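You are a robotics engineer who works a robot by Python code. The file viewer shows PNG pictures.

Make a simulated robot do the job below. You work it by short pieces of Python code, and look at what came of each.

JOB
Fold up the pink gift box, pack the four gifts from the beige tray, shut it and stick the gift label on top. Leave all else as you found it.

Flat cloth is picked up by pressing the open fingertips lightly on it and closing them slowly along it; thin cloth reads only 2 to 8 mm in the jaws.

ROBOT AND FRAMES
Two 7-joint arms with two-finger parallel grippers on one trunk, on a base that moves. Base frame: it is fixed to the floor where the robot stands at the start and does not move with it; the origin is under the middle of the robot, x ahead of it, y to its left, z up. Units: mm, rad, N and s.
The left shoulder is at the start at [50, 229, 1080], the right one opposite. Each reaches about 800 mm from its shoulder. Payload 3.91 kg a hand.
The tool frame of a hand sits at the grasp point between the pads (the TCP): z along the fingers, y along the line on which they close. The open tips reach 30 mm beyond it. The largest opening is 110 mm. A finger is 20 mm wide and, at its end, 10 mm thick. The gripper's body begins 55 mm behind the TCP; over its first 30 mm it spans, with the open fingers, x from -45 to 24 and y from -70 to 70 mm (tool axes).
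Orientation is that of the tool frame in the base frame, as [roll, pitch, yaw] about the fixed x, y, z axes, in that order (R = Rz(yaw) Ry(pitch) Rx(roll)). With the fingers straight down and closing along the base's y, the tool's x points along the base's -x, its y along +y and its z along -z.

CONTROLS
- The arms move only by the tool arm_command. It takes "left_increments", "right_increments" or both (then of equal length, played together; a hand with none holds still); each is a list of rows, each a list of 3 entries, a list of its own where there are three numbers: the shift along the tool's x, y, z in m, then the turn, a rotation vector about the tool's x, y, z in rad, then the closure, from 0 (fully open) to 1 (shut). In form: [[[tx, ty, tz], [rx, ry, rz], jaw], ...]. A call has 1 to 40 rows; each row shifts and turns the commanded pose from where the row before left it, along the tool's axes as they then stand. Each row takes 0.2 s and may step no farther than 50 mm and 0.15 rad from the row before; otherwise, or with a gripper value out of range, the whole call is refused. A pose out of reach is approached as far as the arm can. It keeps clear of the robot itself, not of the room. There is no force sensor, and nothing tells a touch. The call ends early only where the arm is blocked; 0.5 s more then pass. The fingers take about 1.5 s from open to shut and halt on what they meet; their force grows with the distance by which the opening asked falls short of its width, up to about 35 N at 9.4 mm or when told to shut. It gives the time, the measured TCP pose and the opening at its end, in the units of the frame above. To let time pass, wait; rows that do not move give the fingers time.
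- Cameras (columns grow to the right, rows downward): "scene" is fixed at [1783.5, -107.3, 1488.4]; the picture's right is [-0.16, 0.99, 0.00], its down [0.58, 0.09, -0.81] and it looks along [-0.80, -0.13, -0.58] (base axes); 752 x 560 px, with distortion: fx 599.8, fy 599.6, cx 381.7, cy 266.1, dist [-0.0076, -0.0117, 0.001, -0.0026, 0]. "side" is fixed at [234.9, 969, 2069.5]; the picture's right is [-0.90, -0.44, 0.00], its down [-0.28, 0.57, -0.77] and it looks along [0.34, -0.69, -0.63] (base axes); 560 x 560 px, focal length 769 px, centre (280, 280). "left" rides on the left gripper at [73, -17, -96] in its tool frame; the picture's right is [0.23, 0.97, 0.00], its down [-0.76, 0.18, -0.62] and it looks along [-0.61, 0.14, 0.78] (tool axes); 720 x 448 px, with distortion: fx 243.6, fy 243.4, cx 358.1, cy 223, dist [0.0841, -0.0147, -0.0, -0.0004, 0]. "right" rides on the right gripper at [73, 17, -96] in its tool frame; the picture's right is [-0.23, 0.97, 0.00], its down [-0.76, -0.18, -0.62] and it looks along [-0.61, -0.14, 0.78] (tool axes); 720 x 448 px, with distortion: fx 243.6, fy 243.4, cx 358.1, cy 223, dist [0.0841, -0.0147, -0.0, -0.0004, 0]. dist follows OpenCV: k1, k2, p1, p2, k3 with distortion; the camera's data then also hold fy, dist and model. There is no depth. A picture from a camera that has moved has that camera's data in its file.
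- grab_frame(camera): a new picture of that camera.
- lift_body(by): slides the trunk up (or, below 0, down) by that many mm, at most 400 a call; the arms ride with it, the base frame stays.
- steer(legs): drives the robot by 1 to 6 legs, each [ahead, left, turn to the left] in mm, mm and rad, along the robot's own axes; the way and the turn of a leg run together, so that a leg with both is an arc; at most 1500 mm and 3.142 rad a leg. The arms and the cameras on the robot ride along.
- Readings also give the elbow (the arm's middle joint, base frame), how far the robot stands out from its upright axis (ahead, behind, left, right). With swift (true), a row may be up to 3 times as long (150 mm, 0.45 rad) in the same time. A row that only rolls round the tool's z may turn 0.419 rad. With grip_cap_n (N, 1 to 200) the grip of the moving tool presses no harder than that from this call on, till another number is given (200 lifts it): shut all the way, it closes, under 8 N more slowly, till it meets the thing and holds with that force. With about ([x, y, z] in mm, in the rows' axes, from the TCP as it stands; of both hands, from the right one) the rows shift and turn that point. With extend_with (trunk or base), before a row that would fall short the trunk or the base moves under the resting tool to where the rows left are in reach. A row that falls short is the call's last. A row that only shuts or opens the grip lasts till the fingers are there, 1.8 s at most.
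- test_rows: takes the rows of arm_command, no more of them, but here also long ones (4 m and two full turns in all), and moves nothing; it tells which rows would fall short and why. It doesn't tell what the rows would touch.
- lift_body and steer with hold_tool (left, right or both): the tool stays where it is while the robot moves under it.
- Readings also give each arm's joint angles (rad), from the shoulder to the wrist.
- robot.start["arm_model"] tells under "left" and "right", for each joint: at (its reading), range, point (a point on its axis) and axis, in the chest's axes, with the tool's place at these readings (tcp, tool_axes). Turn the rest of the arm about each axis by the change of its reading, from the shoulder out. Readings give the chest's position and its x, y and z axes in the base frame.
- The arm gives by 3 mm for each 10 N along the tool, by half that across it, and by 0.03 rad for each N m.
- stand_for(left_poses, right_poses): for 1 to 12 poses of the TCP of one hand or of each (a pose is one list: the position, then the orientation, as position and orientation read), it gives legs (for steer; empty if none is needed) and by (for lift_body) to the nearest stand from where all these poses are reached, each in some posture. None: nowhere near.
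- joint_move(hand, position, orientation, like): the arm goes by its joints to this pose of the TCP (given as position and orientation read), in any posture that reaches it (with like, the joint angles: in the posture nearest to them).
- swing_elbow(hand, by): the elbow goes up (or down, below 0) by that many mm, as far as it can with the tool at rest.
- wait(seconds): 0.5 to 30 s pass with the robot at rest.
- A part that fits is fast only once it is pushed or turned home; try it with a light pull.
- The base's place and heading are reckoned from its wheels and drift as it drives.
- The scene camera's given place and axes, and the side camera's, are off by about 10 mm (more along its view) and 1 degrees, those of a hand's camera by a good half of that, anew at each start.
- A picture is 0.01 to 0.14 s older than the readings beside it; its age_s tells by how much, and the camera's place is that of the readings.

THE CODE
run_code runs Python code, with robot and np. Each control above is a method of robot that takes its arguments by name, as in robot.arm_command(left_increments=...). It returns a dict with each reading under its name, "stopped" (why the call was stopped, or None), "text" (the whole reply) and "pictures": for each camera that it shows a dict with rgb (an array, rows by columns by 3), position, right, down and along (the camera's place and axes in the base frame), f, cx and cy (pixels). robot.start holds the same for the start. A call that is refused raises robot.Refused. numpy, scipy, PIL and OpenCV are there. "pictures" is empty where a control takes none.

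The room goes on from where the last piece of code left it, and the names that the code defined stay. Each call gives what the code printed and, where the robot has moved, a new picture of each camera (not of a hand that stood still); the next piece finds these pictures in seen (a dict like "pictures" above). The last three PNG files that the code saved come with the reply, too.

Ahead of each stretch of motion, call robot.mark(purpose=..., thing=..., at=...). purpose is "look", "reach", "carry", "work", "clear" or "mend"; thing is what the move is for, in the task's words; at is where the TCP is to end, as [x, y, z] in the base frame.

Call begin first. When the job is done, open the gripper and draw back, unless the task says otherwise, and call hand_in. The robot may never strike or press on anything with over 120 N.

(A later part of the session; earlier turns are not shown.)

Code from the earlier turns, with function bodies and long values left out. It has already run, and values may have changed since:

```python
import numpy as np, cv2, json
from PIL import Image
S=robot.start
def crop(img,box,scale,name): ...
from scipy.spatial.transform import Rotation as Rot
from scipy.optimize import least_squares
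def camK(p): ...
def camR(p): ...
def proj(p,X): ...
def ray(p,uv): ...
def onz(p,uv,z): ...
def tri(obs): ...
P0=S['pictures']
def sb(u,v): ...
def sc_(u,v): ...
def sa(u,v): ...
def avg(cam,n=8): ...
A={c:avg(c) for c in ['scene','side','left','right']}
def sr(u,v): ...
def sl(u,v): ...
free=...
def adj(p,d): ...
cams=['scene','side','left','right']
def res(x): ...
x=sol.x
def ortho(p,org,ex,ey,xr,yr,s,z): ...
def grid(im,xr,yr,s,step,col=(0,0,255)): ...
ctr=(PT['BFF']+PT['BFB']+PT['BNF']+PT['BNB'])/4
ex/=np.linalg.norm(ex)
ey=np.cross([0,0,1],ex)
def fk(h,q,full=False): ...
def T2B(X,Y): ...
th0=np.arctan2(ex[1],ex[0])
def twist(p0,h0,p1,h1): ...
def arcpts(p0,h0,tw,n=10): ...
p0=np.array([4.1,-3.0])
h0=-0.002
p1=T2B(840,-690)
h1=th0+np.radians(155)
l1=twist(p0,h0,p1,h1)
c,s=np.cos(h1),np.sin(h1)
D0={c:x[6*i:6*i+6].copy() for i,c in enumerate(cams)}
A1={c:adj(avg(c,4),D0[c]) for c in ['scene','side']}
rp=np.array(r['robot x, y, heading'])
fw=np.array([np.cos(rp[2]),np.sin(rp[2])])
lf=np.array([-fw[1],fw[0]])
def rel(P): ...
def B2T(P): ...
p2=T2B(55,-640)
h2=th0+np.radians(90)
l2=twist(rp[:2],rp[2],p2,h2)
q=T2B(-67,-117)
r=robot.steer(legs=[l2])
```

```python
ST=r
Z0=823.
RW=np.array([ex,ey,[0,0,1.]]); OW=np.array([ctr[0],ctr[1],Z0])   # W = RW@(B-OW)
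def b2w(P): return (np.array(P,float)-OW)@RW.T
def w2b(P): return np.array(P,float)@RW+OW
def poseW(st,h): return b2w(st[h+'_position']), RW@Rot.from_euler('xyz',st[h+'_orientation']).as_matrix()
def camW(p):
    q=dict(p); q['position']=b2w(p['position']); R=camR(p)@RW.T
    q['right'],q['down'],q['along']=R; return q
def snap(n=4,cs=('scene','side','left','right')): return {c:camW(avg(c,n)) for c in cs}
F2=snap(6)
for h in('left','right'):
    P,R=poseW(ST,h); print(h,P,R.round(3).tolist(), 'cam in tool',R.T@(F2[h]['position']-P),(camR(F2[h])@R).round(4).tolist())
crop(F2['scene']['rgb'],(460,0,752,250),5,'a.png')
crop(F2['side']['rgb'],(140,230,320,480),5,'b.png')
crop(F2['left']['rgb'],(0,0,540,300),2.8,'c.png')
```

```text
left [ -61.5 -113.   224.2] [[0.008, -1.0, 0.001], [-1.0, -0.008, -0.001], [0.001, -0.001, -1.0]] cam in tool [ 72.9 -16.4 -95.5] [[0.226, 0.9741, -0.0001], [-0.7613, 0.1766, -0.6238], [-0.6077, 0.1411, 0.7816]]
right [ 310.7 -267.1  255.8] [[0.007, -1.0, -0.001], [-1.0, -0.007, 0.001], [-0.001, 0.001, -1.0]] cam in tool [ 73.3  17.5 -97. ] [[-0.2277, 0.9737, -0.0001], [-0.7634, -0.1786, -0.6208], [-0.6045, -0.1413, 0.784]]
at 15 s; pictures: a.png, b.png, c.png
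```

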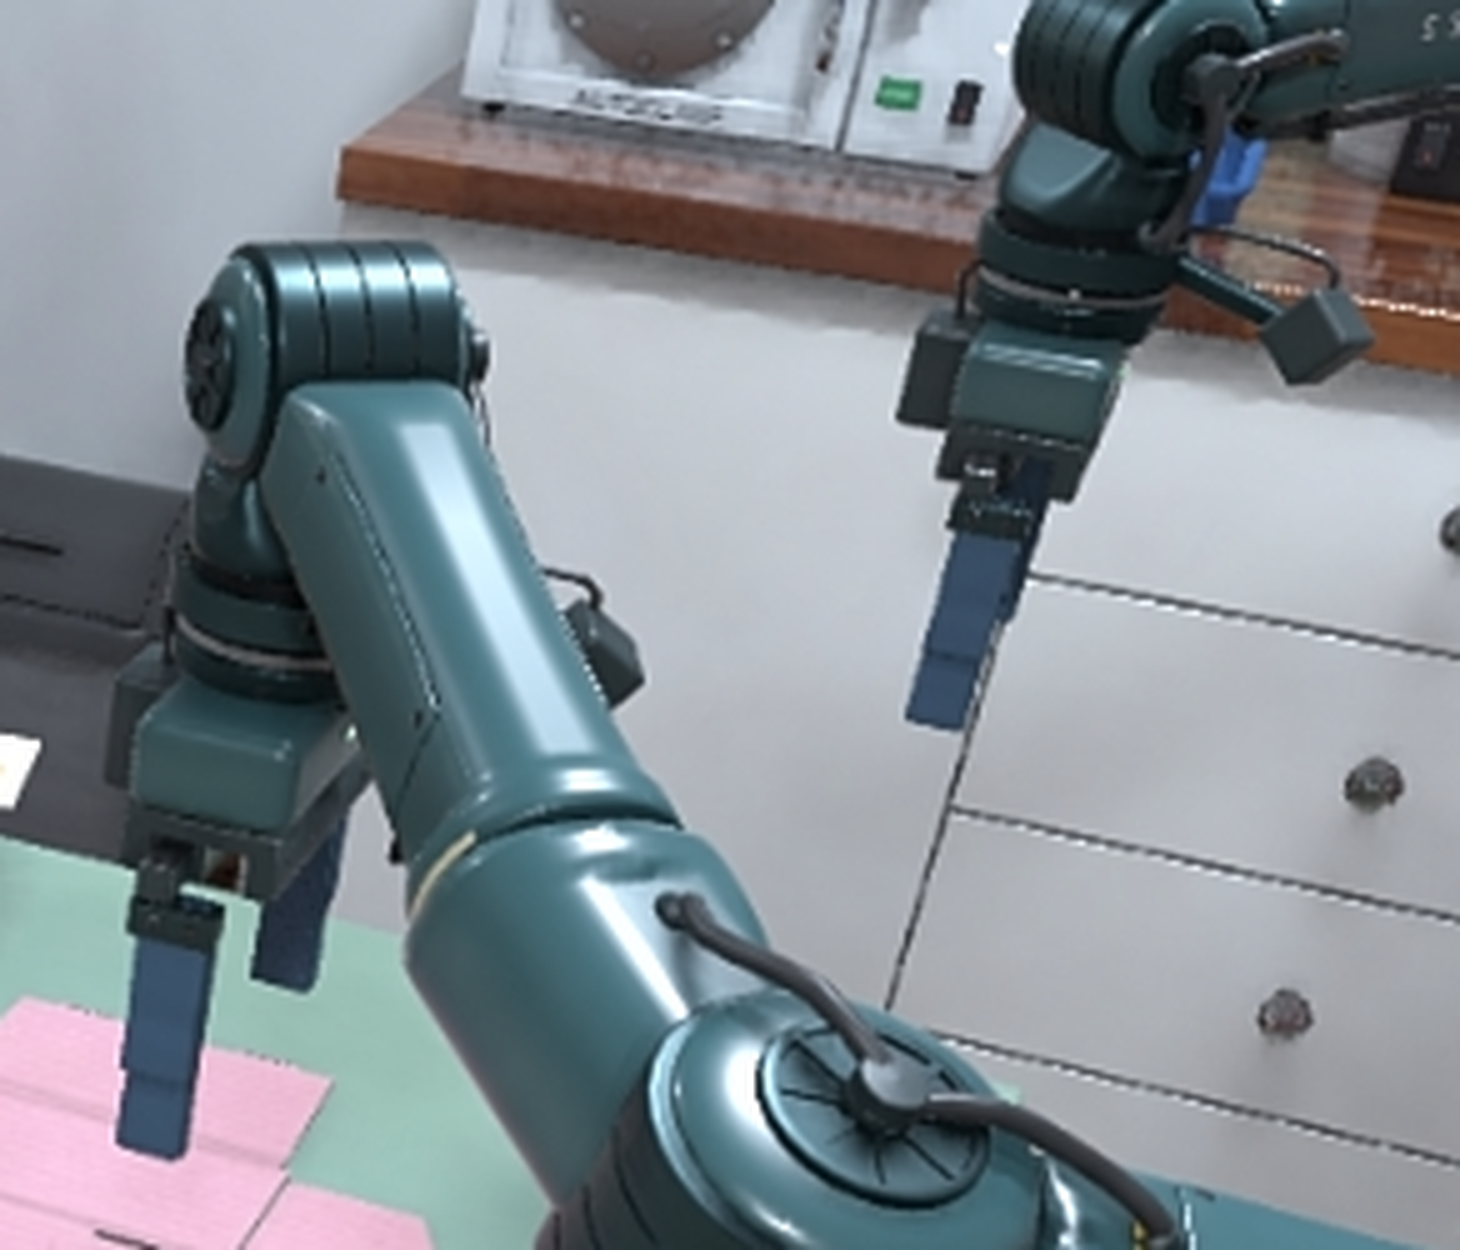

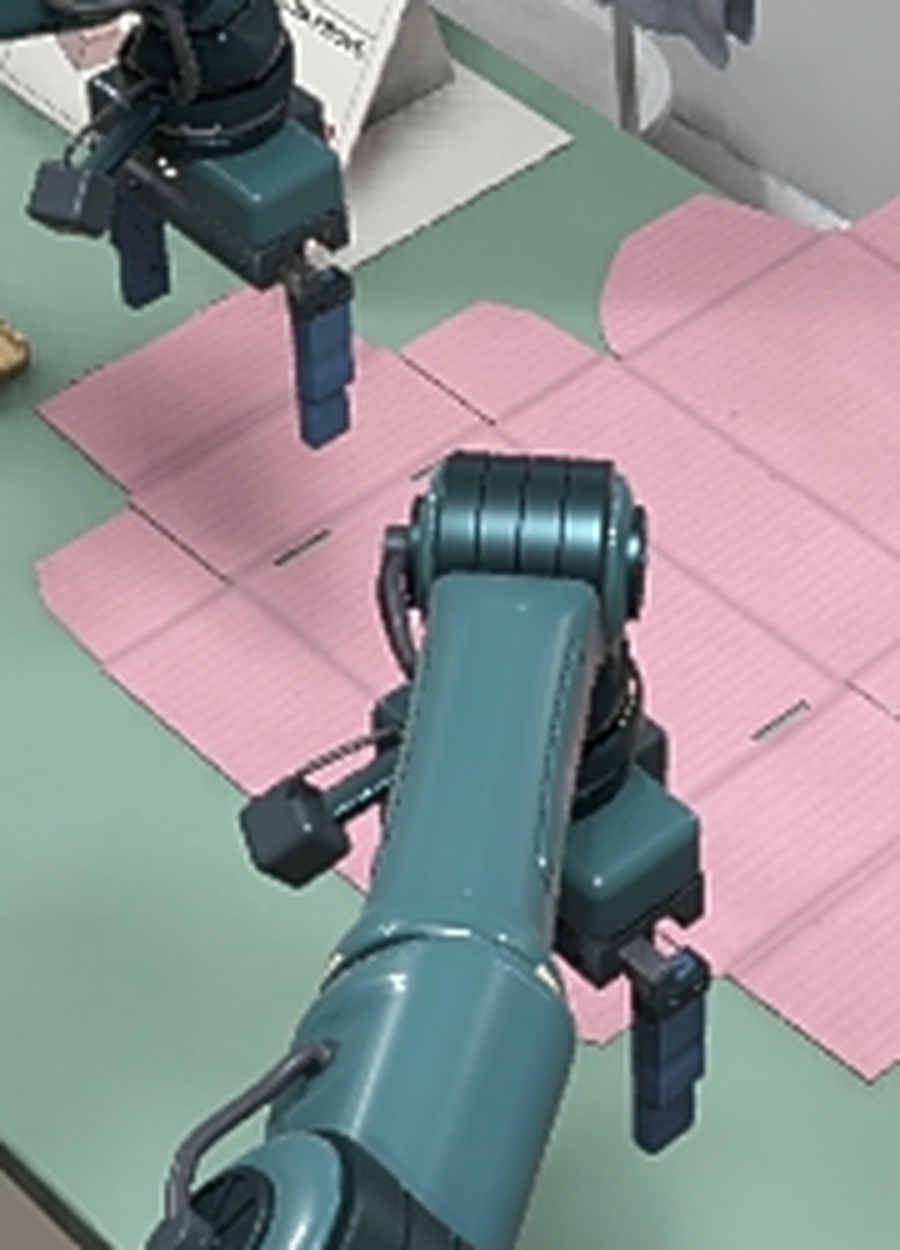

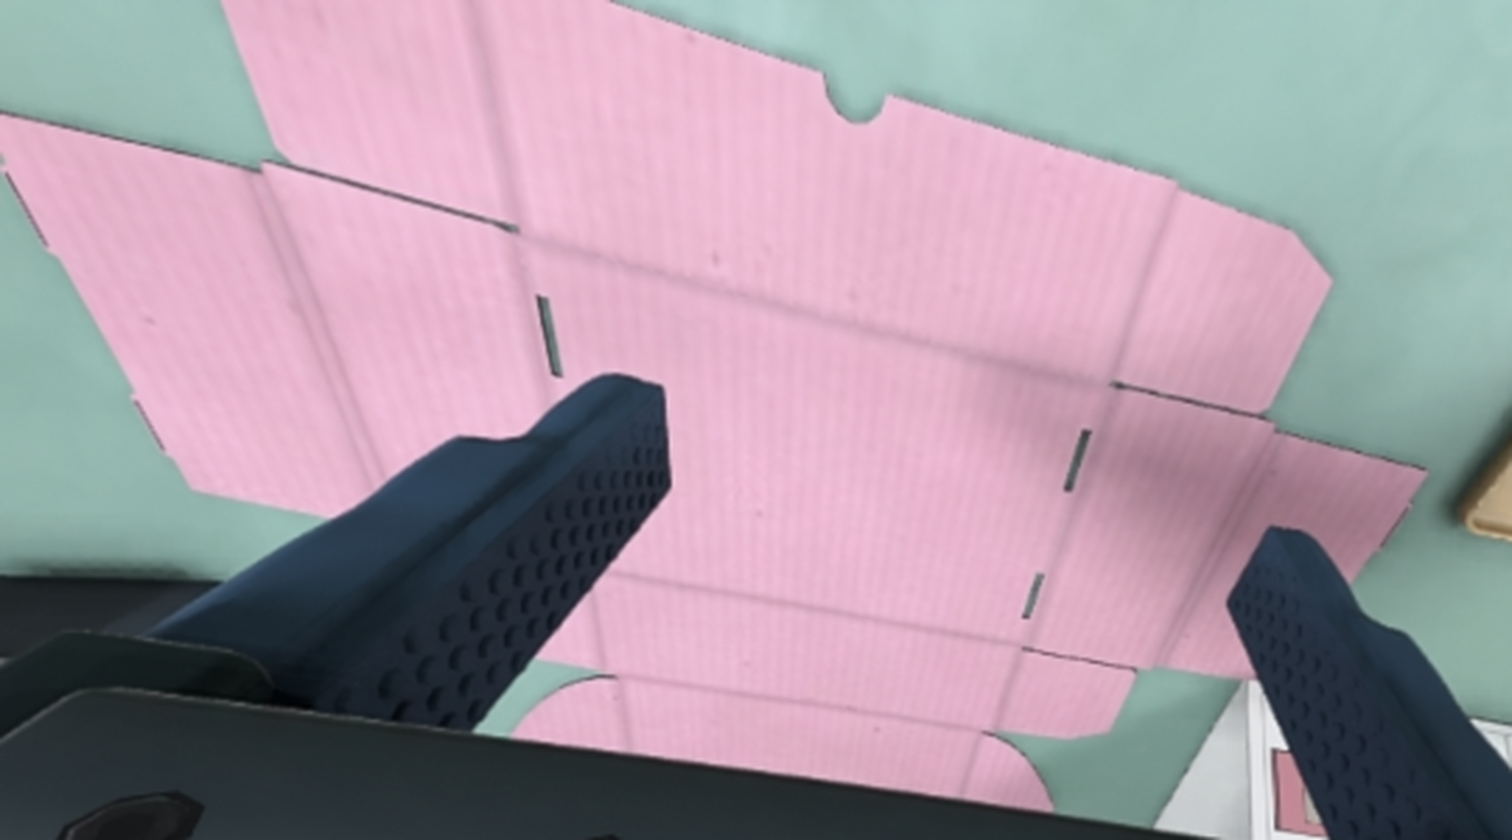

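```python
F2['scene0']=camW(A['scene'])
tmp=snap(1,('side',))
crop(F2['right']['rgb'],(230,50,720,300),3.1,'a.png')
crop(A1['side']['rgb'],(135,255,400,455),5.6,'b.png')
crop(A1['scene']['rgb'],(270,185,560,395),5.2,'c.png')
```

```text
at 15 s; pictures: a.png, b.png, c.png
```

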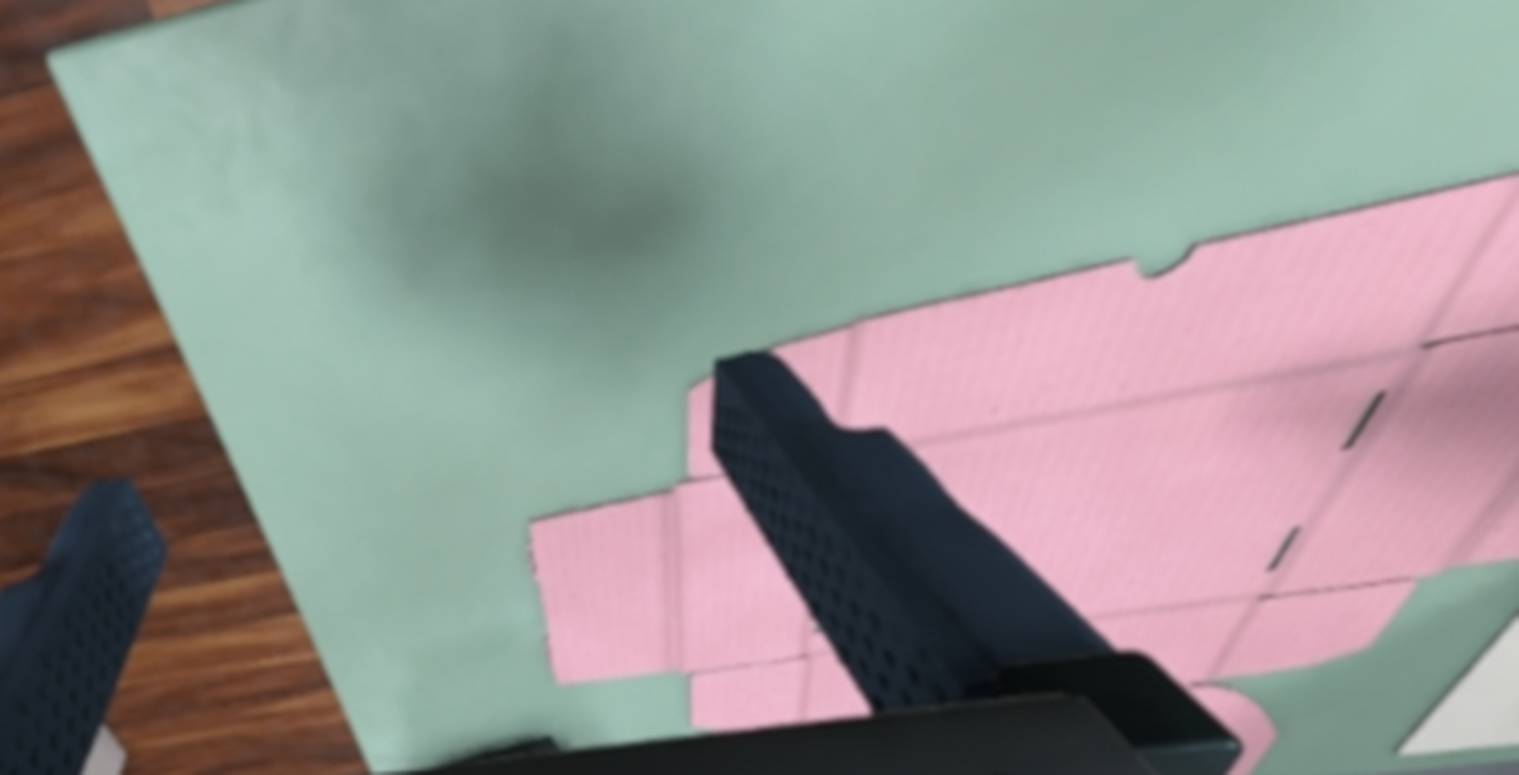

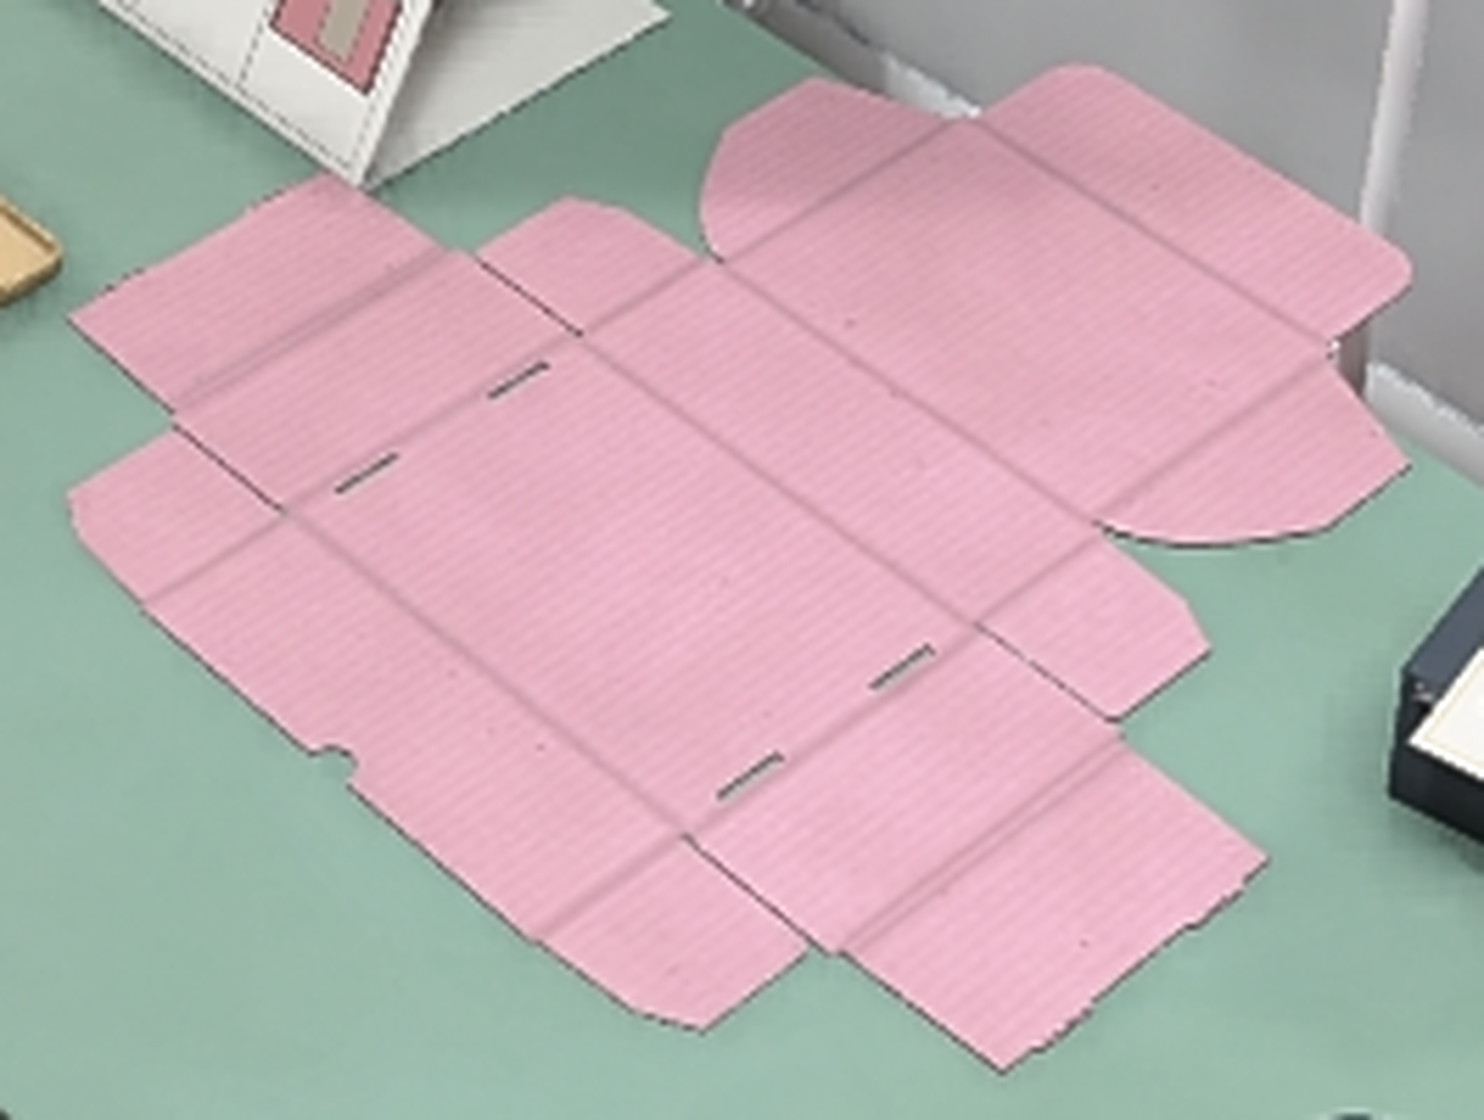

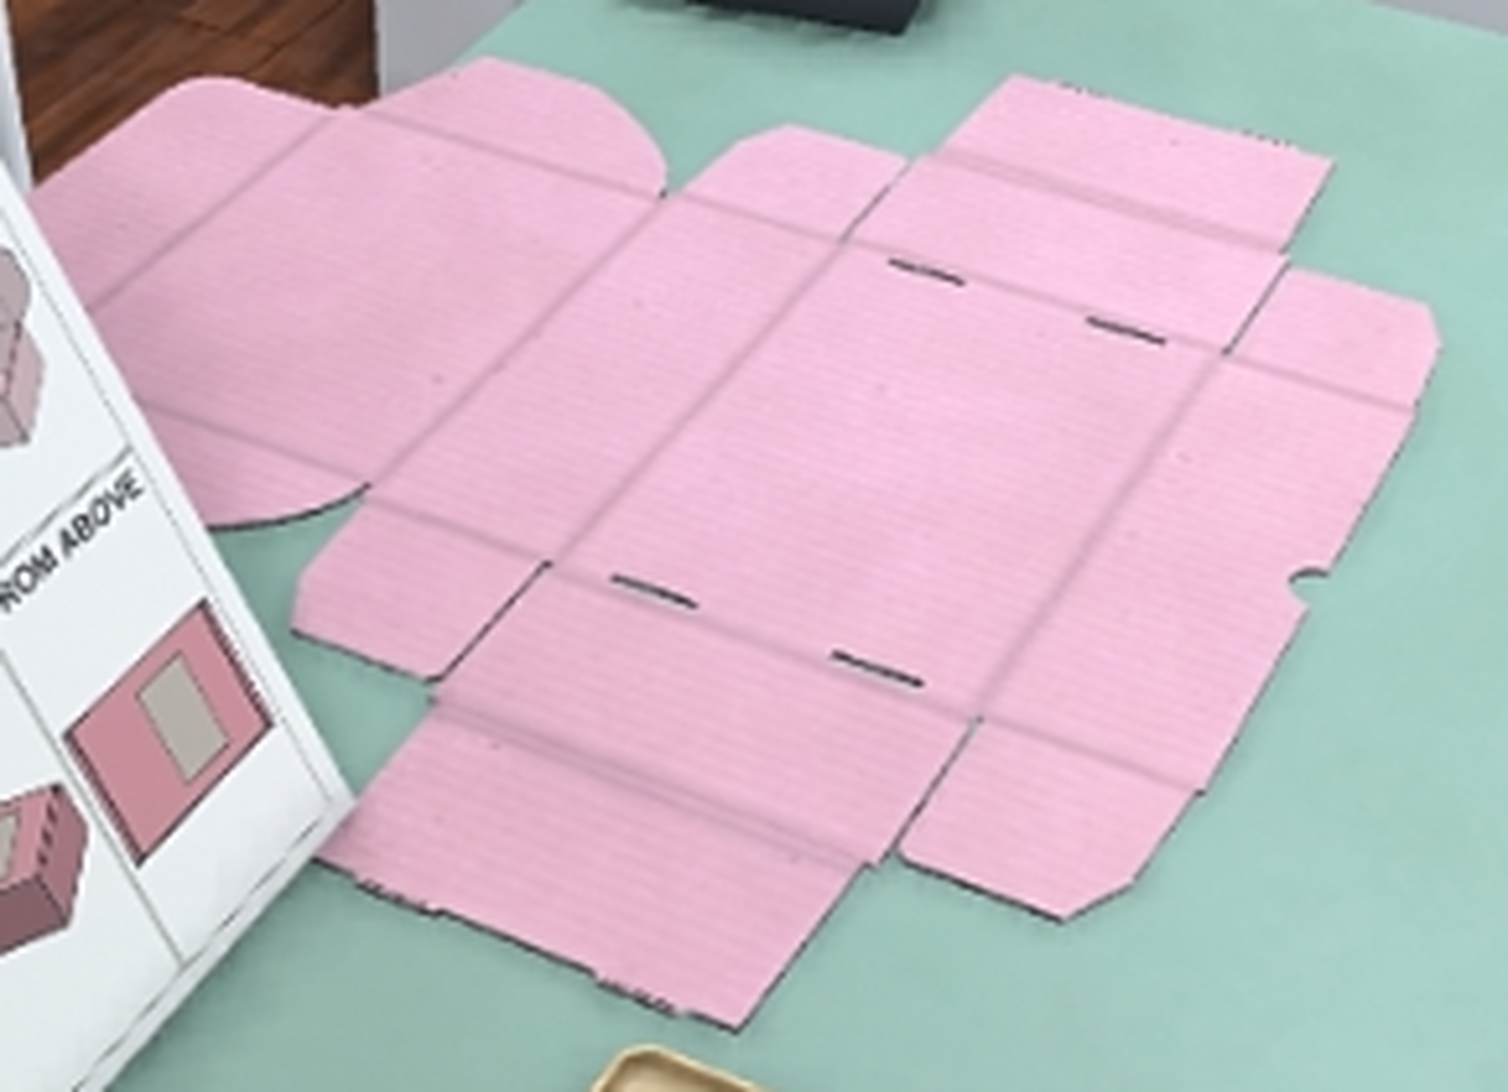

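```python
def cr(x0,y0,s): return lambda u,v:(x0+u/s-.5,y0+v/s-.5)
f1=cr(135,255,5.6);f2=cr(270,185,5.2);f3=cr(230,50,3.1);f4=cr(0,0,2.8)
TY={'slot':(116,41),'inner':(283,75),'outer':(198,81),'ear':(195,140),'ftop':(119,157),'notch':(10,157),'dust':(181,280)}
def mk(f,d): return {k:f(*v) for k,v in d.items()}
O_side=mk(f1,{'slotLF':(367,473),'slotLB':(519,381),'slotRF':(751,777),'slotRB':(904,668),'innerLF':(67,318),'innerRF':(1001,1071),'innerRB':(1270,857),'outerRF':(829,954),'outerRB':(1124,735),'outerLB':(470,250),'earLF':(66,494),'earRF':(702,1030),'earRB':(1211,650),'earLB':(568,198),'ftopLF':(140,607),'ftopRF':(534,941),'notchLF':(310,753),'notchRF':(347,786),'dustRB':(1411,465),'dustLB':(812,76)})
O_scene=mk(f2,{'slotRB':(927,272),'slotRF':(1126,330),'slotLB':(654,591),'slotLF':(877,669),'innerRB':(1013,73),'innerRF':(1336,160),'innerLF':(737,1028),'outerLF':(878,865),'outerLB':(428,697),'outerRF':(1289,255),'earLF':(1062,918),'earRF':(1428,304),'earRB':(790,123),'earLB':(299,580),'ftopLF':(1204,792),'ftopRF':(1419,406),'notchRF':(1329,570),'notchLF':(1310,605),'dustRB':(488,57)})
O_r2=mk(f3,{'slotLF':(1364,420),'slotLB':(1284,548),'innerRF':(528,521),'innerRB':(557,685),'earRF':(688,387),'earLB':(1376,643),'notchRF':(1134,259),'notchLF':(1197,244)})
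O_l2=mk(f4,{'slotRF':(550,336),'slotLF':(1078,461),'slotLB':(1033,596),'innerLF':(1427,469),'innerRB':(191,490),'outerLF':(1274,423),'outerRF':(262,160),'outerLB':(1139,669),'ftopLF':(1177,182),'notchRF':(822,72),'notchLF':(889,94),'earLF':(1333,278)})
O_l0=mk(sl,{'innerRF':(750,412),'innerRB':(383,204),'slotRF':(587,608),'earRB':(167,300),'earRF':(798,592),'outerRB':(343,368),'outerRF':(704,535),'ftopRF':(776,677)})
O_r0=mk(sr,{'slotRB':(778,841),'slotRF':(932,855),'innerRF':(1189,607),'dustRB':(343,712),'earRB':(638,715)})
views=[dict(cam='side',p=F2['side'],obs=O_side,box=0),dict(cam='scene',p=F2['scene'],obs=O_scene,box=0),dict(cam='right',p=F2['right'],obs=O_r2,box=0),dict(cam='left',p=F2['left'],obs=O_l2,box=0),
 dict(cam='left',p=camW(P0['left']),obs=O_l0,box=0,odo=1),dict(cam='right',p=camW(P0['right']),obs=O_r0,box=0,odo=1)]
freeobs={'tabFR':[(1,(663,217)),(2,f3(48,57)),(4,sl(1374,437))]}
for n,d in free.items():
    if n=='tabNL':continue
    freeobs[n]=[({'side':0,'scene':1,'left':4,'right':5}[c],uv) for c,uv in d.items()]
fa=cr(460,0,5);fb=cr(140,230,5)
PL,RL=poseW(ST,'left');PR,RR=poseW(ST,'right')
known=[(1,PL+RL@[0,65,29.5],fa(149,1153)),(1,PL+RL@[0,-55,29.5],fa(280,984)),(1,PR+RR@[0,65,29.5],fa(934,724)),
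 (0,PL+RL@[10,-64,29.5],fb(317,448)),(0,PL+RL@[10,55,29.5],fb(139,309)),(0,PR+RR@[10,-64,29.5],fb(653,1156))]
def adjc(p,d):  # correction in the camera's own axes
    q=dict(p); Rc=camR(p); q['position']=np.array(p['position'])+Rc.T@d[:3]
    R=Rot.from_rotvec(d[3:]).as_matrix().T@Rc
    q['right'],q['down'],q['along']=R; return q
def rz(a): c,s=np.cos(a),np.sin(a); return np.array([[c,-s,0],[s,c,0],[0,0,1.]])
def movec(p,t):
    q=dict(p); R=rz(t[2]); q['position']=R@p['position']+[t[0],t[1],0]
    for k in('right','down','along'): q[k]=R@p[k]
    return q
tyn=list(TY)
def runBA(views,known,freeobs,nbox=1,extra=None,verbose=True):
    fn=list(freeobs)
    x0=np.r_[np.zeros(24),np.zeros(3),3.,np.ravel([TY[t] for t in tyn]),np.zeros(3*nbox),np.concatenate([tri([(views[i]['p'],uv) for i,uv in freeobs[n]])[0] for n in fn])]
    ob=28+2*len(tyn); of=ob+3*nbox
    for b in range(nbox): x0[ob+3*b:ob+3*b+3]=BOX0[b]
    sg={'scene':(14,.016),'side':(14,.016),'left':(4,.008),'right':(4,.008)}
    def cam_(v,x):
        i=cams.index(v['cam']); c=adjc(v['p'],x[6*i:6*i+6])
        return movec(c,x[24:27]) if v.get('odo') else c
    def res(x,det=False):
        r=[];dd={}
        for i,c in enumerate(cams): r+=list(x[6*i:6*i+3]/sg[c][0])+list(x[6*i+3:6*i+6]/sg[c][1])
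        r+=list(x[24:27]/[20,20,.02])
        Cs=[cam_(v,x) for v in views]
        for vi,v in enumerate(views):
            if not v['obs']: continue
            b=x[ob+3*v['box']:ob+3*v['box']+3]
            X=np.array([[x[28+2*tyn.index(n[:-2])]*(1 if n[-2]=='R' else -1),x[29+2*tyn.index(n[:-2])]*(1 if n[-1]=='B' else -1),x[27]] for n in v['obs']])@rz(b[2]).T+[b[0],b[1],0]
            e=proj(Cs[vi],X)-np.array(list(v['obs'].values())); r+=list(e.ravel()/.4); dd[vi]=np.sqrt((e**2).mean())
        for vi,X,uv in known:
            e=proj(Cs[vi],X)[0]-uv; r+=list(e/.7); dd.setdefault('k',[]).append(e.round(1).tolist())
        for j,n in enumerate(fn):
            for vi,uv in freeobs[n]: r+=list((proj(Cs[vi],x[of+3*j:of+3*j+3])[0]-uv)/.7)
        if extra: r+=list(extra(x))
        return dd if det else np.array(r)
    sol=least_squares(res,x0,loss='soft_l1',x_scale='jac'); x=sol.x
    sd=np.sqrt(np.diag(np.linalg.inv(sol.jac.T@sol.jac)))
    if verbose:
        print(res(x,True))
        for i,c in enumerate(cams): print(c,x[6*i:6*i+3],np.degrees(x[6*i+3:6*i+6]).round(2).tolist(),sd[6*i:6*i+3])
        print('odo',x[24:26],np.degrees(x[26]),'ztop',x[27],sd[27])
        print({t:x[28+2*i:30+2*i].round(1).tolist() for i,t in enumerate(tyn)})
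        for b in range(nbox): print('box',x[ob+3*b:ob+3*b+2],np.degrees(x[ob+3*b+2]),sd[ob+3*b:ob+3*b+2])
        for j,n in enumerate(fn): print(n,x[of+3*j:of+3*j+3])
    return x,{c:x[6*i:6*i+6] for i,c in enumerate(cams)},x[ob:of].reshape(-1,3)
BOX0=[np.zeros(3)]
xs_,DC,BX=runBA(views,known,freeobs)
for h,(P,R) in (('left',(PL,RL)),('right',(PR,RR))):
    print(h,proj(adjc(F2[h],DC[h]),[P+R@np.array(t) for t in [(10,-55,30),(-10,-55,30),(10,55,30),(-10,55,30)]]).round(1).tolist())
print([f4(*u) for u in [(663,386),(671,487),(1268,530),(1228,603)]],[f3(*u) for u in [(130,481),(168,547),(716,360),(712,448)]])
```

```text
{0: np.float64(0.38566383731752335), 1: np.float64(1.522847134303566), 2: np.float64(0.6064793206846028), 3: np.float64(0.8982912240435507), 4: np.float64(0.5527209476677425), 5: np.float64(0.38047805670008317), 'k': [[-0.1, -0.3], [-0.3, -0.3], [-0.6, 0.1], [-0.9, 0.1], [-0.9, 0.4], [0.1, 0.1]]}
scene [ 4.8 -1.   0.5] [0.09, 0.24, -1.07] [3.1 2.  4.8]
side [11.  -6.2  7.7] [0.04, -0.37, -0.68] [4.  3.7 5.8]
left [ 3.5  4.7 13. ] [0.09, 0.55, -0.21] [1.5 1.5 1.1]
right [-0.2 -3.5 -2.3] [0.21, -0.11, -0.21] [1.6 1.7 1.6]
odo [-6.3  1.4] 0.6112485268922777 ztop -0.3588601588355463 1.0975746053981987
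{'slot': [116.9, 41.6], 'inner': [283.3, 72.9], 'outer': [201.3, 80.0], 'ear': [194.6, 138.5], 'ftop': [120.5, 156.2], 'notch': [11.4, 156.4], 'dust': [180.2, 279.3]}
box [-5.7 -0.2] 0.7371711739692873 [1.4 1. ]
tabFR [ 437.5 -333.6   -4. ]
lab1 [288.4 215.4  72.4]
lab2 [362.6 232.2  74.3]
lab3 [386.2 121.   71.7]
lab4 [313.3 104.8  72.1]
tabNR [426.1 298.3  -3.5]
board [-269.2  218.3  260.4]
left [[237.9, 133.5], [240.9, 171.6], [451.4, 182.2], [435.3, 211.4]]
right [[266.9, 200.7], [280.8, 225.5], [452.6, 162.5], [452.1, 193.4]]
[(236.2857142857143, 137.35714285714286), (239.14285714285717, 173.42857142857144), (452.3571428571429, 188.7857142857143), (438.0714285714286, 214.85714285714286)] [(271.43548387096774, 204.66129032258064), (283.69354838709677, 225.9516129032258), (460.4677419354839, 165.6290322580645), (459.17741935483866, 194.01612903225805)]
at 15 s; pictures: none, as the robot has not moved
```

```python
def showres(x,views):
    ob=28+2*len(tyn)
    for vi,v in enumerate(views):
        i=cams.index(v['cam']); c=adjc(v['p'],x[6*i:6*i+6]); c=movec(c,x[24:27]) if v.get('odo') else c
        b=x[ob+3*v['box']:ob+3*v['box']+3]; o={}
        for n,uv in v['obs'].items():
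            X=rz(b[2])@[x[28+2*tyn.index(n[:-2])]*(1 if n[-2]=='R' else -1),x[29+2*tyn.index(n[:-2])]*(1 if n[-1]=='B' else -1),x[27]]+[b[0],b[1],0]
            o[n]=(proj(c,X)[0]-uv).round(1).tolist()
        print(vi,v['cam'],o)
showres(xs_,views)
crop(F2['left']['rgb'],(190,110,290,200),8,'a.png');crop(F2['left']['rgb'],(420,170,520,260),8,'b.png')
im=np.hstack([np.array(Image.open('a.png')),np.array(Image.open('b.png'))]); Image.fromarray((255*(im/255.)**.6).astype(np.uint8)).save('a.png')
crop(F2['right']['rgb'],(220,185,320,275),8,'c.png');crop(F2['right']['rgb'],(440,145,540,235),8,'b.png')
im=np.hstack([np.array(Image.open('c.png')),np.array(Image.open('b.png'))]); Image.fromarray((255*(im/255.)**.6).astype(np.uint8)).save('b.png')
import os; os.remove('c.png')
```

```text
0 side {'slotLF': [-0.1, 0.4], 'slotLB': [-0.2, 0.2], 'slotRF': [-0.1, 0.1], 'slotRB': [-0.2, 0.3], 'innerLF': [0.1, -0.0], 'innerRF': [0.3, -0.1], 'innerRB': [-0.0, 0.3], 'outerRF': [0.4, -0.1], 'outerRB': [0.1, -0.2], 'outerLB': [-2.1, -0.2], 'earLF': [0.1, -0.2], 'earRF': [0.2, -0.1], 'earRB': [0.1, 0.0], 'earLB': [-0.1, -0.1], 'ftopLF': [0.1, -0.1], 'ftopRF': [-0.1, 0.1], 'notchLF': [0.1, -0.2], 'notchRF': [0.1, -0.5], 'dustRB': [0.0, -0.1], 'dustLB': [0.5, 0.3]}
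1 scene {'slotRB': [0.1, -0.2], 'slotRF': [-0.0, 0.0], 'slotLB': [0.1, 0.2], 'slotLF': [-0.1, 0.2], 'innerRB': [0.1, 0.1], 'innerRF': [-0.1, 0.1], 'innerLF': [0.3, -0.1], 'outerLF': [-0.1, -0.1], 'outerLB': [0.5, -0.3], 'outerRF': [0.3, 0.1], 'earLF': [0.3, -0.1], 'earRF': [0.0, -0.0], 'earRB': [0.2, 0.1], 'earLB': [-1.5, 9.1], 'ftopLF': [-0.5, 0.1], 'ftopRF': [-0.1, 1.1], 'notchRF': [0.1, -0.2], 'notchLF': [-0.2, -0.0], 'dustRB': [-0.1, -0.2]}
2 right {'slotLF': [0.0, -0.1], 'slotLB': [0.0, 0.1], 'innerRF': [0.1, 0.2], 'innerRB': [-0.3, -0.2], 'earRF': [-0.1, 0.6], 'earLB': [-1.9, 1.1], 'notchRF': [-0.3, -0.4], 'notchLF': [0.1, -0.2]}
3 left {'slotRF': [0.2, 0.2], 'slotLF': [-0.3, -0.4], 'slotLB': [0.2, -0.5], 'innerLF': [-0.0, 0.3], 'innerRB': [0.6, -0.6], 'outerLF': [0.5, -0.5], 'outerRF': [0.0, -0.1], 'outerLB': [4.0, -0.0], 'ftopLF': [0.2, -0.1], 'notchRF': [0.1, 0.1], 'notchLF': [-0.1, -0.1], 'earLF': [-0.7, 0.8]}
4 left {'innerRF': [-0.6, -0.0], 'innerRB': [-1.2, -0.4], 'slotRF': [0.6, -0.1], 'earRB': [-0.8, -0.0], 'earRF': [0.1, 0.0], 'outerRB': [0.2, 0.5], 'outerRF': [0.1, 1.1], 'ftopRF': [-0.2, 0.5]}
5 right {'slotRB': [0.2, -0.2], 'slotRF': [0.6, 0.0], 'innerRF': [0.9, 0.1], 'dustRB': [0.3, -0.4], 'earRB': [0.1, 0.0]}
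at 15 s; pictures: a.png, b.png
```

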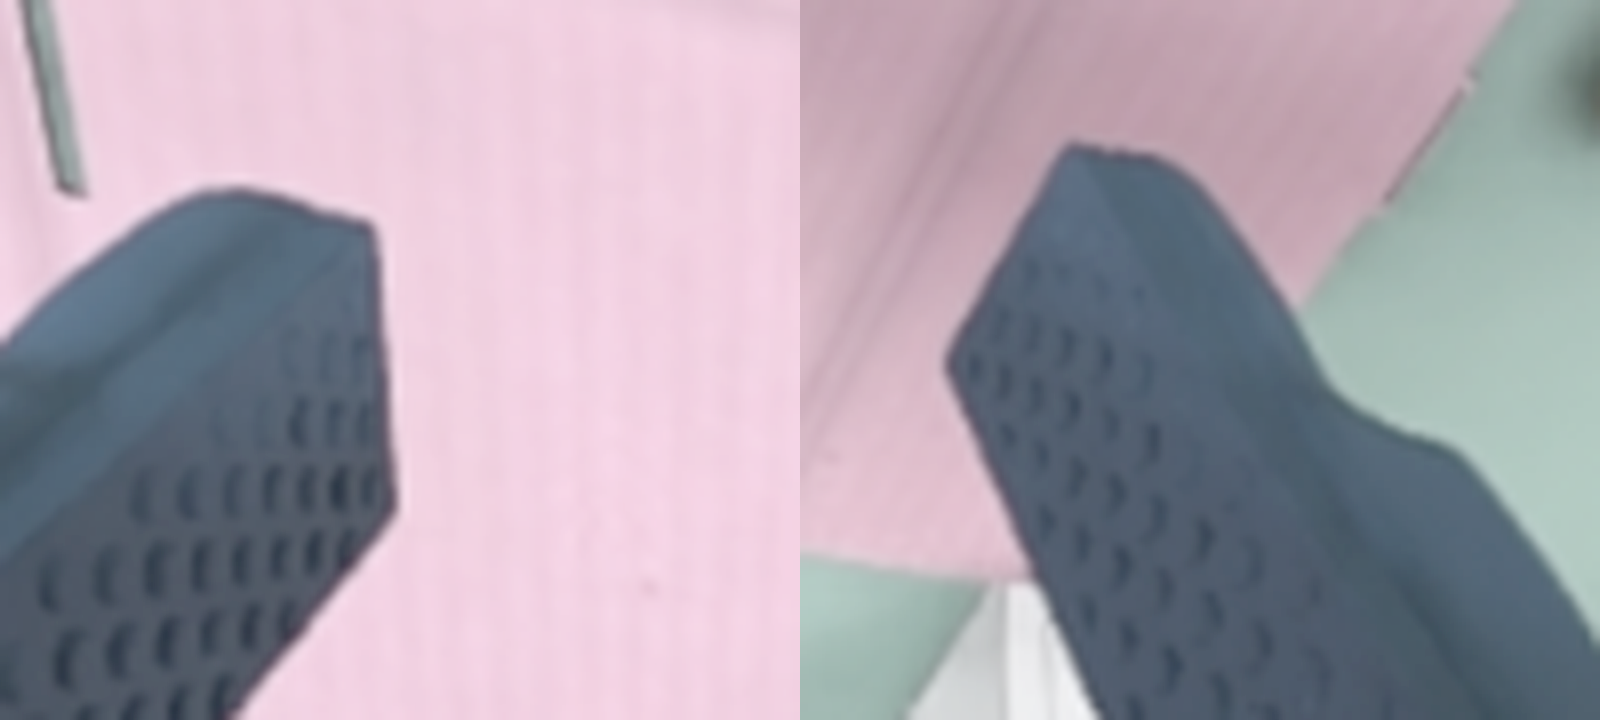

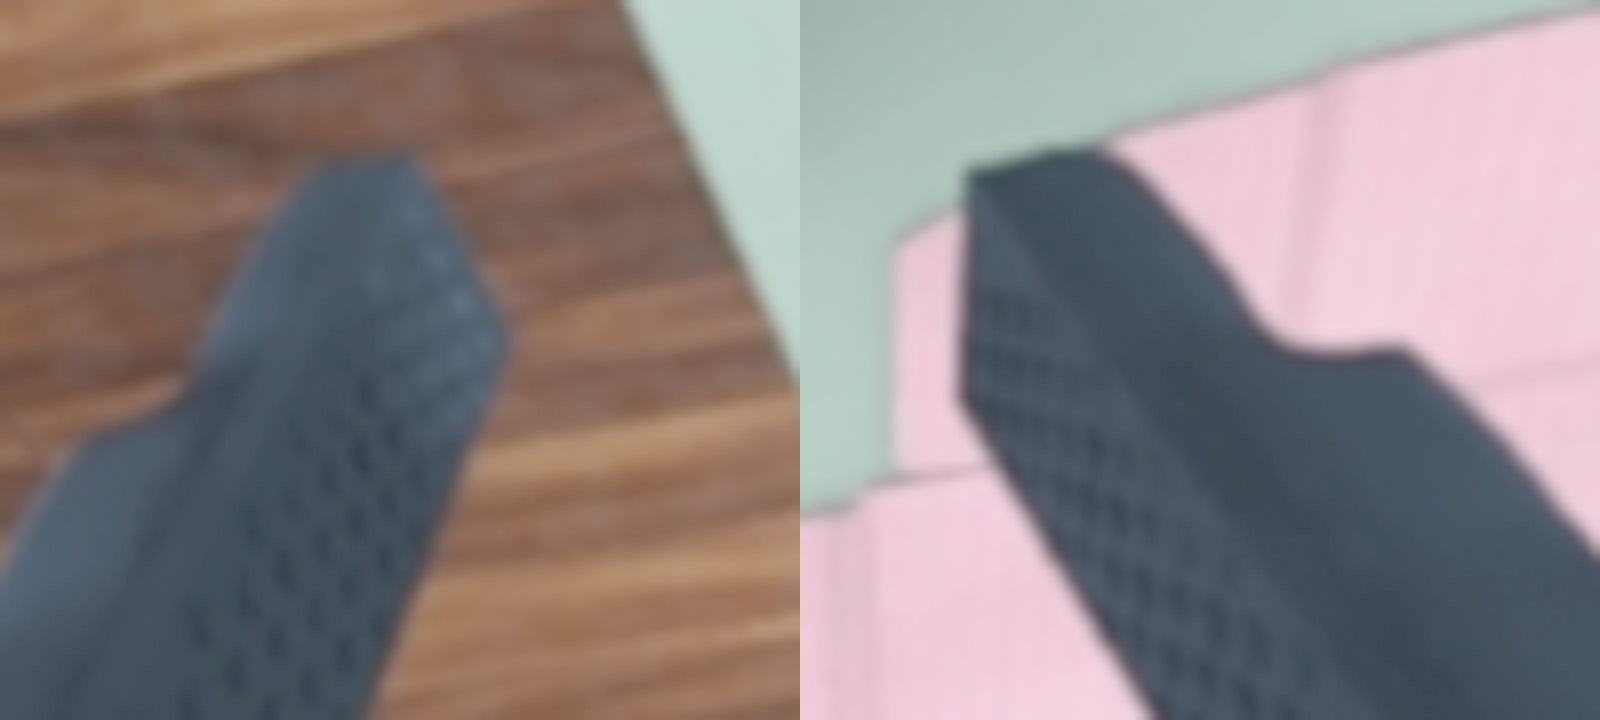

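```python
del O_scene['earLB'],O_side['outerLB'],O_l2['outerLB'],O_r2['earLB'],O_scene['ftopRF']
padobs={'left':[cr(190,110,8)(372,222),cr(190,110,8)(398,510),cr(420,170,8)(270,143),cr(420,170,8)(145,365)],
'right':[cr(220,185,8)(412,152),cr(220,185,8)(515,335),cr(440,145,8)(168,170),cr(440,145,8)(157,400)]}
NOM={'left':dict(position=np.array([73.,-17,-96]),right=[0.2271,0.9739,0],down=[-0.7622,0.1777,-0.6225],along=[-0.6062,0.1413,0.7827]),
'right':dict(position=np.array([73.,17,-96]),right=[-0.2271,0.9739,0],down=[-0.7622,-0.1777,-0.6225],along=[-0.6062,-0.1413,0.7827])}
for h in NOM: NOM[h].update({k:P0[h][k] for k in('f','fy','cx','cy','dist')})
def padres(x,w=9.6,zt=30,pr=False):
    r=[]
    for h in('left','right'):
        i=cams.index(h); c=adjc(NOM[h],x[6*i:6*i+6])
        e=proj(c,[(w,-55,zt),(-w,-55,zt),(w,55,zt),(-w,55,zt)])-np.array(padobs[h]); r+=list(e.ravel()/.8)
        if pr: print(h,e.round(1).tolist())
    return r
for w,zt in((9.6,30),(9.3,30)):
    xs_,DC,BX=runBA(views,known,freeobs,extra=lambda x:padres(x,w,zt)); padres(xs_,w,zt,True)
```

```text
{0: np.float64(0.20823639479439376), 1: np.float64(0.2042529559945717), 2: np.float64(0.2729818145927358), 3: np.float64(0.431535191986344), 4: np.float64(0.6158598355341564), 5: np.float64(0.3460088465734101), 'k': [[0.1, -1.3], [-0.1, -1.2], [-0.6, -0.7], [-1.1, -0.5], [-1.0, -0.2], [-0.1, -0.8]]}
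scene [ 5.2 -0.3 -3.1] [0.01, 0.17, -1.1] [2.5 2.3 3.2]
side [  8.9 -10.5   1.6] [-0.15, -0.26, -0.7] [3.7 3.7 3.6]
left [ 4.1  2.7 15.2] [0.05, 0.43, -0.35] [0.5 0.5 0.6]
right [-3.2 -5.2 -0.7] [0.16, 0.02, -0.26] [0.4 0.5 0.6]
odo [-3.9  2.1] 0.5554340465476926 ztop -3.8055709728889973 0.921210812925739
{'slot': [117.4, 41.9], 'inner': [284.3, 73.2], 'outer': [202.2, 80.3], 'ear': [195.2, 139.3], 'ftop': [120.7, 156.9], 'notch': [11.4, 157.1], 'dust': [181.0, 280.7]}
box [-5.3  0.6] 0.782238043890554 [0.6 0.8]
tabFR [ 439.9 -333.7   -7.5]
lab1 [290.  217.7  69.3]
lab2 [364.5 234.6  71.2]
lab3 [388.3 123.   68.6]
lab4 [315.  106.2  68.7]
tabNR [428.3 301.   -6.9]
board [-269.7  220.3  258.5]
left [[0.9, -0.1], [0.5, 0.7], [-0.6, -0.9], [-0.8, -0.6]]
right [[-0.4, -0.4], [-0.1, 0.8], [-0.2, -0.9], [0.0, 0.4]]
{0: np.float64(0.20937465468555738), 1: np.float64(0.20566359484726454), 2: np.float64(0.2721079161971175), 3: np.float64(0.4260277183661992), 4: np.float64(0.6167768039358733), 5: np.float64(0.3479918117607469), 'k': [[0.1, -1.4], [-0.1, -1.2], [-0.6, -0.7], [-1.1, -0.6], [-1.0, -0.2], [-0.1, -0.8]]}
scene [ 5.3 -0.3 -3.1] [0.01, 0.16, -1.1] [2.5 2.3 3.2]
side [  9.  -10.5   1.6] [-0.15, -0.26, -0.7] [3.7 3.8 3.6]
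left [ 4.1  2.8 15.3] [0.07, 0.44, -0.35] [0.5 0.5 0.6]
right [-3.1 -5.2 -0.7] [0.16, 0.02, -0.26] [0.4 0.4 0.6]
odo [-3.9  2.2] 0.5525729189495123 ztop -3.892995759649847 0.9136641193667063
{'slot': [117.4, 41.9], 'inner': [284.3, 73.2], 'outer': [202.2, 80.3], 'ear': [195.2, 139.3], 'ftop': [120.7, 156.9], 'notch': [11.4, 157.1], 'dust': [181.0, 280.7]}
box [-5.3  0.7] 0.7875693845155315 [0.6 0.8]
tabFR [ 439.9 -333.6   -7.6]
lab1 [289.9 217.8  69.2]
lab2 [364.5 234.7  71.1]
lab3 [388.3 123.   68.5]
lab4 [314.9 106.2  68.6]
tabNR [428.2 301.1  -6.9]
board [-269.7  220.3  258.4]
left [[0.9, 0.4], [0.4, 0.0], [-0.8, -0.5], [-0.4, -1.1]]
right [[-0.3, -0.1], [-0.3, 0.4], [-0.1, -0.4], [0.1, -0.1]]
at 15 s; pictures: none, as the robot has not moved
```

```python
xs_,DC,BX=runBA(views,known,freeobs,extra=lambda x:padres(x,9.4,30),verbose=False)
RW_old,OW_old=RW.copy(),OW.copy()
OW=w2b([BX[0][0],BX[0][1],0]); OW[2]=817.5; RW=rz(BX[0][2]).T@RW
def old2new(P): return b2w(np.array(P)@RW_old+OW_old)
def snap(n=3,cs=('scene','side','left','right')): return {c:adjc(camW(avg(c,n)),DC[c]) for c in cs}
for n,P in dict(tabFR=[439.9,-333.6,-7],lab1=[289.9,217.8,69.2],lab2=[364.5,234.7,71.1],lab3=[388.3,123,68.5],lab4=[314.9,106.2,68.6],board=[-269.7,220.3,258.4]).items(): print(n,old2new(P))
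def chestW(st): return b2w(st['chest position']),RW@np.array(st['chest axes']).T
def fkW(st,h):
    c,Rc=chestW(st); P,R=fk(h,st[h+'_joint angles']); return c+Rc@P,Rc@R
print('chest',*chestW(ST))
RD=np.array([[0,-1,0],[-1,0,0],[0,0,-1.]]).T   # fingers down, camera toward the robot
def rot(ax,deg): return Rot.from_rotvec(np.radians(deg)*np.array(ax,float)/np.linalg.norm(ax)).as_matrix()
EX,EY,EZ=np.eye(3)
def ori(yaw=0,rx=0,ry=0): return rot(EY,ry)@rot(EX,rx)@rot(EZ,yaw)@RD
CMD={}
for h in('left','right'):
    P,R=poseW(ST,h); P2,R2=fkW(ST,h); pc=b2w(seen[h]['position'])-R@NOM[h]['position']
    print(h,P,P2,pc)
    Rm=Rot.from_matrix([R,R2]).mean().as_matrix()
    CMD[h]=[(P+P2+pc)/3,Rm,0.0]
def J(w): return float(np.clip(1-w/110.,0,1))
def at(pt,R,off=(0,0,30)): return np.array(pt,float)-R@np.array(off,float)
def rvec(Ra,Rb): return Rot.from_matrix(Ra.T@Rb).as_rotvec()
def lerp(a,b,s): return [a[0]+(b[0]-a[0])*s,a[1]@Rot.from_rotvec(rvec(a[1],b[1])*s).as_matrix(),a[2]+(b[2]-a[2])*s]
def line(a,b,n): return [lerp(a,b,(i+1)/n) for i in range(n)]
def flow(start,wps,v=42,w=0.13,n=None,rnd=0.3,end=0.35,jr=0.16):
    """rows through waypoints, corners rounded, slow at both ends"""
    W=[start]+list(wps)
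    d=[max(np.linalg.norm(b[0]-a[0])/v,np.linalg.norm(rvec(a[1],b[1]))/w,abs(b[2]-a[2])/jr,1e-3) for a,b in zip(W[:-1],W[1:])]
    cum=np.r_[0,np.cumsum(d)]; L=cum[-1]
    def raw(s):
        s=min(max(s,0),L); i=min(np.searchsorted(cum,s,side='right')-1,len(d)-1); return lerp(W[i],W[i+1],(s-cum[i])/d[i])
    def pt(s):
        for i in range(1,len(W)-1):
            rr=min(rnd*d[i-1],rnd*d[i],1.5)
            if rr>0 and abs(s-cum[i])<rr:
                u=(s-cum[i]+rr)/(2*rr); return lerp(lerp(raw(cum[i]-rr),W[i],u),lerp(W[i],raw(cum[i]+rr),u),u)
        return raw(s)
    def prof(k):
        sp=np.ones(k)
        if k>=3: sp[0]=.55; sp[-1]=end
        if k>=5: sp[-2]=(1+end)/2
        return sp
    k=1
    while prof(k).sum()<L-1e-6: k+=1
    if n: k=max(k,n)
    sp=prof(k); ss=np.cumsum(sp)/sp.sum()*L
    return [pt(s) for s in ss]
def torows(start,poses):
    rows=[];a=start
    for b in poses:
        rows.append([(a[1].T@(b[0]-a[0])/1000).tolist(),rvec(a[1],b[1]).tolist(),float(np.clip(b[2],0,1))]); a=b
    return rows
def pack(L,R):
    n=max(len(L or []),len(R or [])); o={}
    for h,p in(('left',L),('right',R)):
        if p: p=list(p)+[p[-1]]*(n-len(p)); o[h]=p
    return o,n
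def test(L=None,R=None,start=None):
    o,n=pack(L,R)
    if n>40:
        idx=sorted(set(np.linspace(0,n-1,40).round().astype(int))); o={h:[p[i] for i in idx] for h,p in o.items()}
    t=robot.test_rows(**{h+'_increments':torows(CMD[h],p) for h,p in o.items()}); print('TEST',n,'rows:',t['text'][:900]); return t
LOG=[]
def report(st,hs=('left','right')):
    for h in hs:
        P,R=poseW(st,h); P2,_=fkW(st,h); c=CMD[h]
        print(h,'tcp',P,'err',P-c[0],'fk-err',P2-c[0],'rot',np.degrees(c[1]@rvec(c[1],R)),'w',st[h+'_grip_width'],'q',np.round(st[h+'_joint angles'],2).tolist(),'elb',b2w(st[h+'_elbow']).round())
    print('t',st['time'],'chest',chestW(st)[0],'stopped',st['stopped'])
def go(L=None,R=None,quiet=False,**kw):
    global ST
    o,n=pack(L,R)
    for i in range(0,n,40):
        part={h:p[i:i+40] for h,p in o.items()}
        st=robot.arm_command(**{h+'_increments':torows(CMD[h],p) for h,p in part.items()},**kw); ST=st
        for h,p in part.items(): CMD[h]=[p[-1][0].copy(),p[-1][1].copy(),p[-1][2]]
        LOG.append(({h:list(CMD[h]) for h in CMD},{k:v for k,v in st.items() if k!='pictures'}))
        extra=[l for l in st['text'].split('\n') if l.split(':')[0] not in st]
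        ex2={k:v for k,v in st.items() if k not in S and k!='pictures'}
        if extra or ex2: print('NOTE',extra,ex2)
        if st['stopped']: print('STOPPED',st['stopped']); report(st); raise RuntimeError('stopped')
    if not quiet: report(st,list(o))
    return st
def mark(purpose,thing,P): robot.mark(purpose=purpose,thing=thing,at=[round(float(v),1) for v in w2b(P)])
# first approach
RLh=ori(0,rx=16)
pl_hi=[at((-55,20,40),RLh),RLh,J(60)]; pl_lo=[at((-55,20,6),RLh),RLh,J(60)]
RRf=ori(90,rx=3)
print(RLh,RRf)
pr_hi=[at((65,-165,40),RRf,(0,48,30)),RRf,J(96)]
pr_lo=[at((65,-165,4),RRf,(0,48,30)),RRf,J(96)]
print(pr_hi[0])
L=flow(CMD['left'],[pl_hi,pl_lo]);R=flow(CMD['right'],[pr_hi,pr_lo])
t=test(L,R)
```

```text
tabFR [ 440.6 -340.3   -1.5]
lab1 [298.2 213.1  74.7]
lab2 [373.  228.9  76.6]
lab3 [395.2 116.9  74. ]
lab4 [321.6 101.1  74.1]
board [-261.4  223.3  263.9]
chest [  60.8 -636.2  262.9] [[ 0. -1.  0.]
 [ 1.  0. -0.]
 [ 0.  0.  1.]]
left [ -57.7 -112.9  229.7] [ -58.3 -112.6  229.7] [ -58.3 -112.8  229.2]
right [ 312.3 -272.1  261.3] [ 312.  -271.7  262.4] [ 311.8 -272.4  262.3]
[[ 0.  -1.   0. ]
 [-1.   0.   0.3]
 [-0.3  0.  -1. ]] [[ 1.  -0.   0. ]
 [-0.  -1.   0.1]
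 [-0.  -0.1 -1. ]]
[  65.  -118.6   72.5]
TEST 15 rows: right hand would fall short: row 8, 9, 10, 11, 12, 13, 14 (row 8: joint 1, 2 at its end (1 is at the shoulder); short by 25.0 mm and 0.105 rad; another posture of the arm reaches the last pose; with extend_with the robot looks for a place from which the rows are in reach)
at 15 s; pictures: scene, side
```

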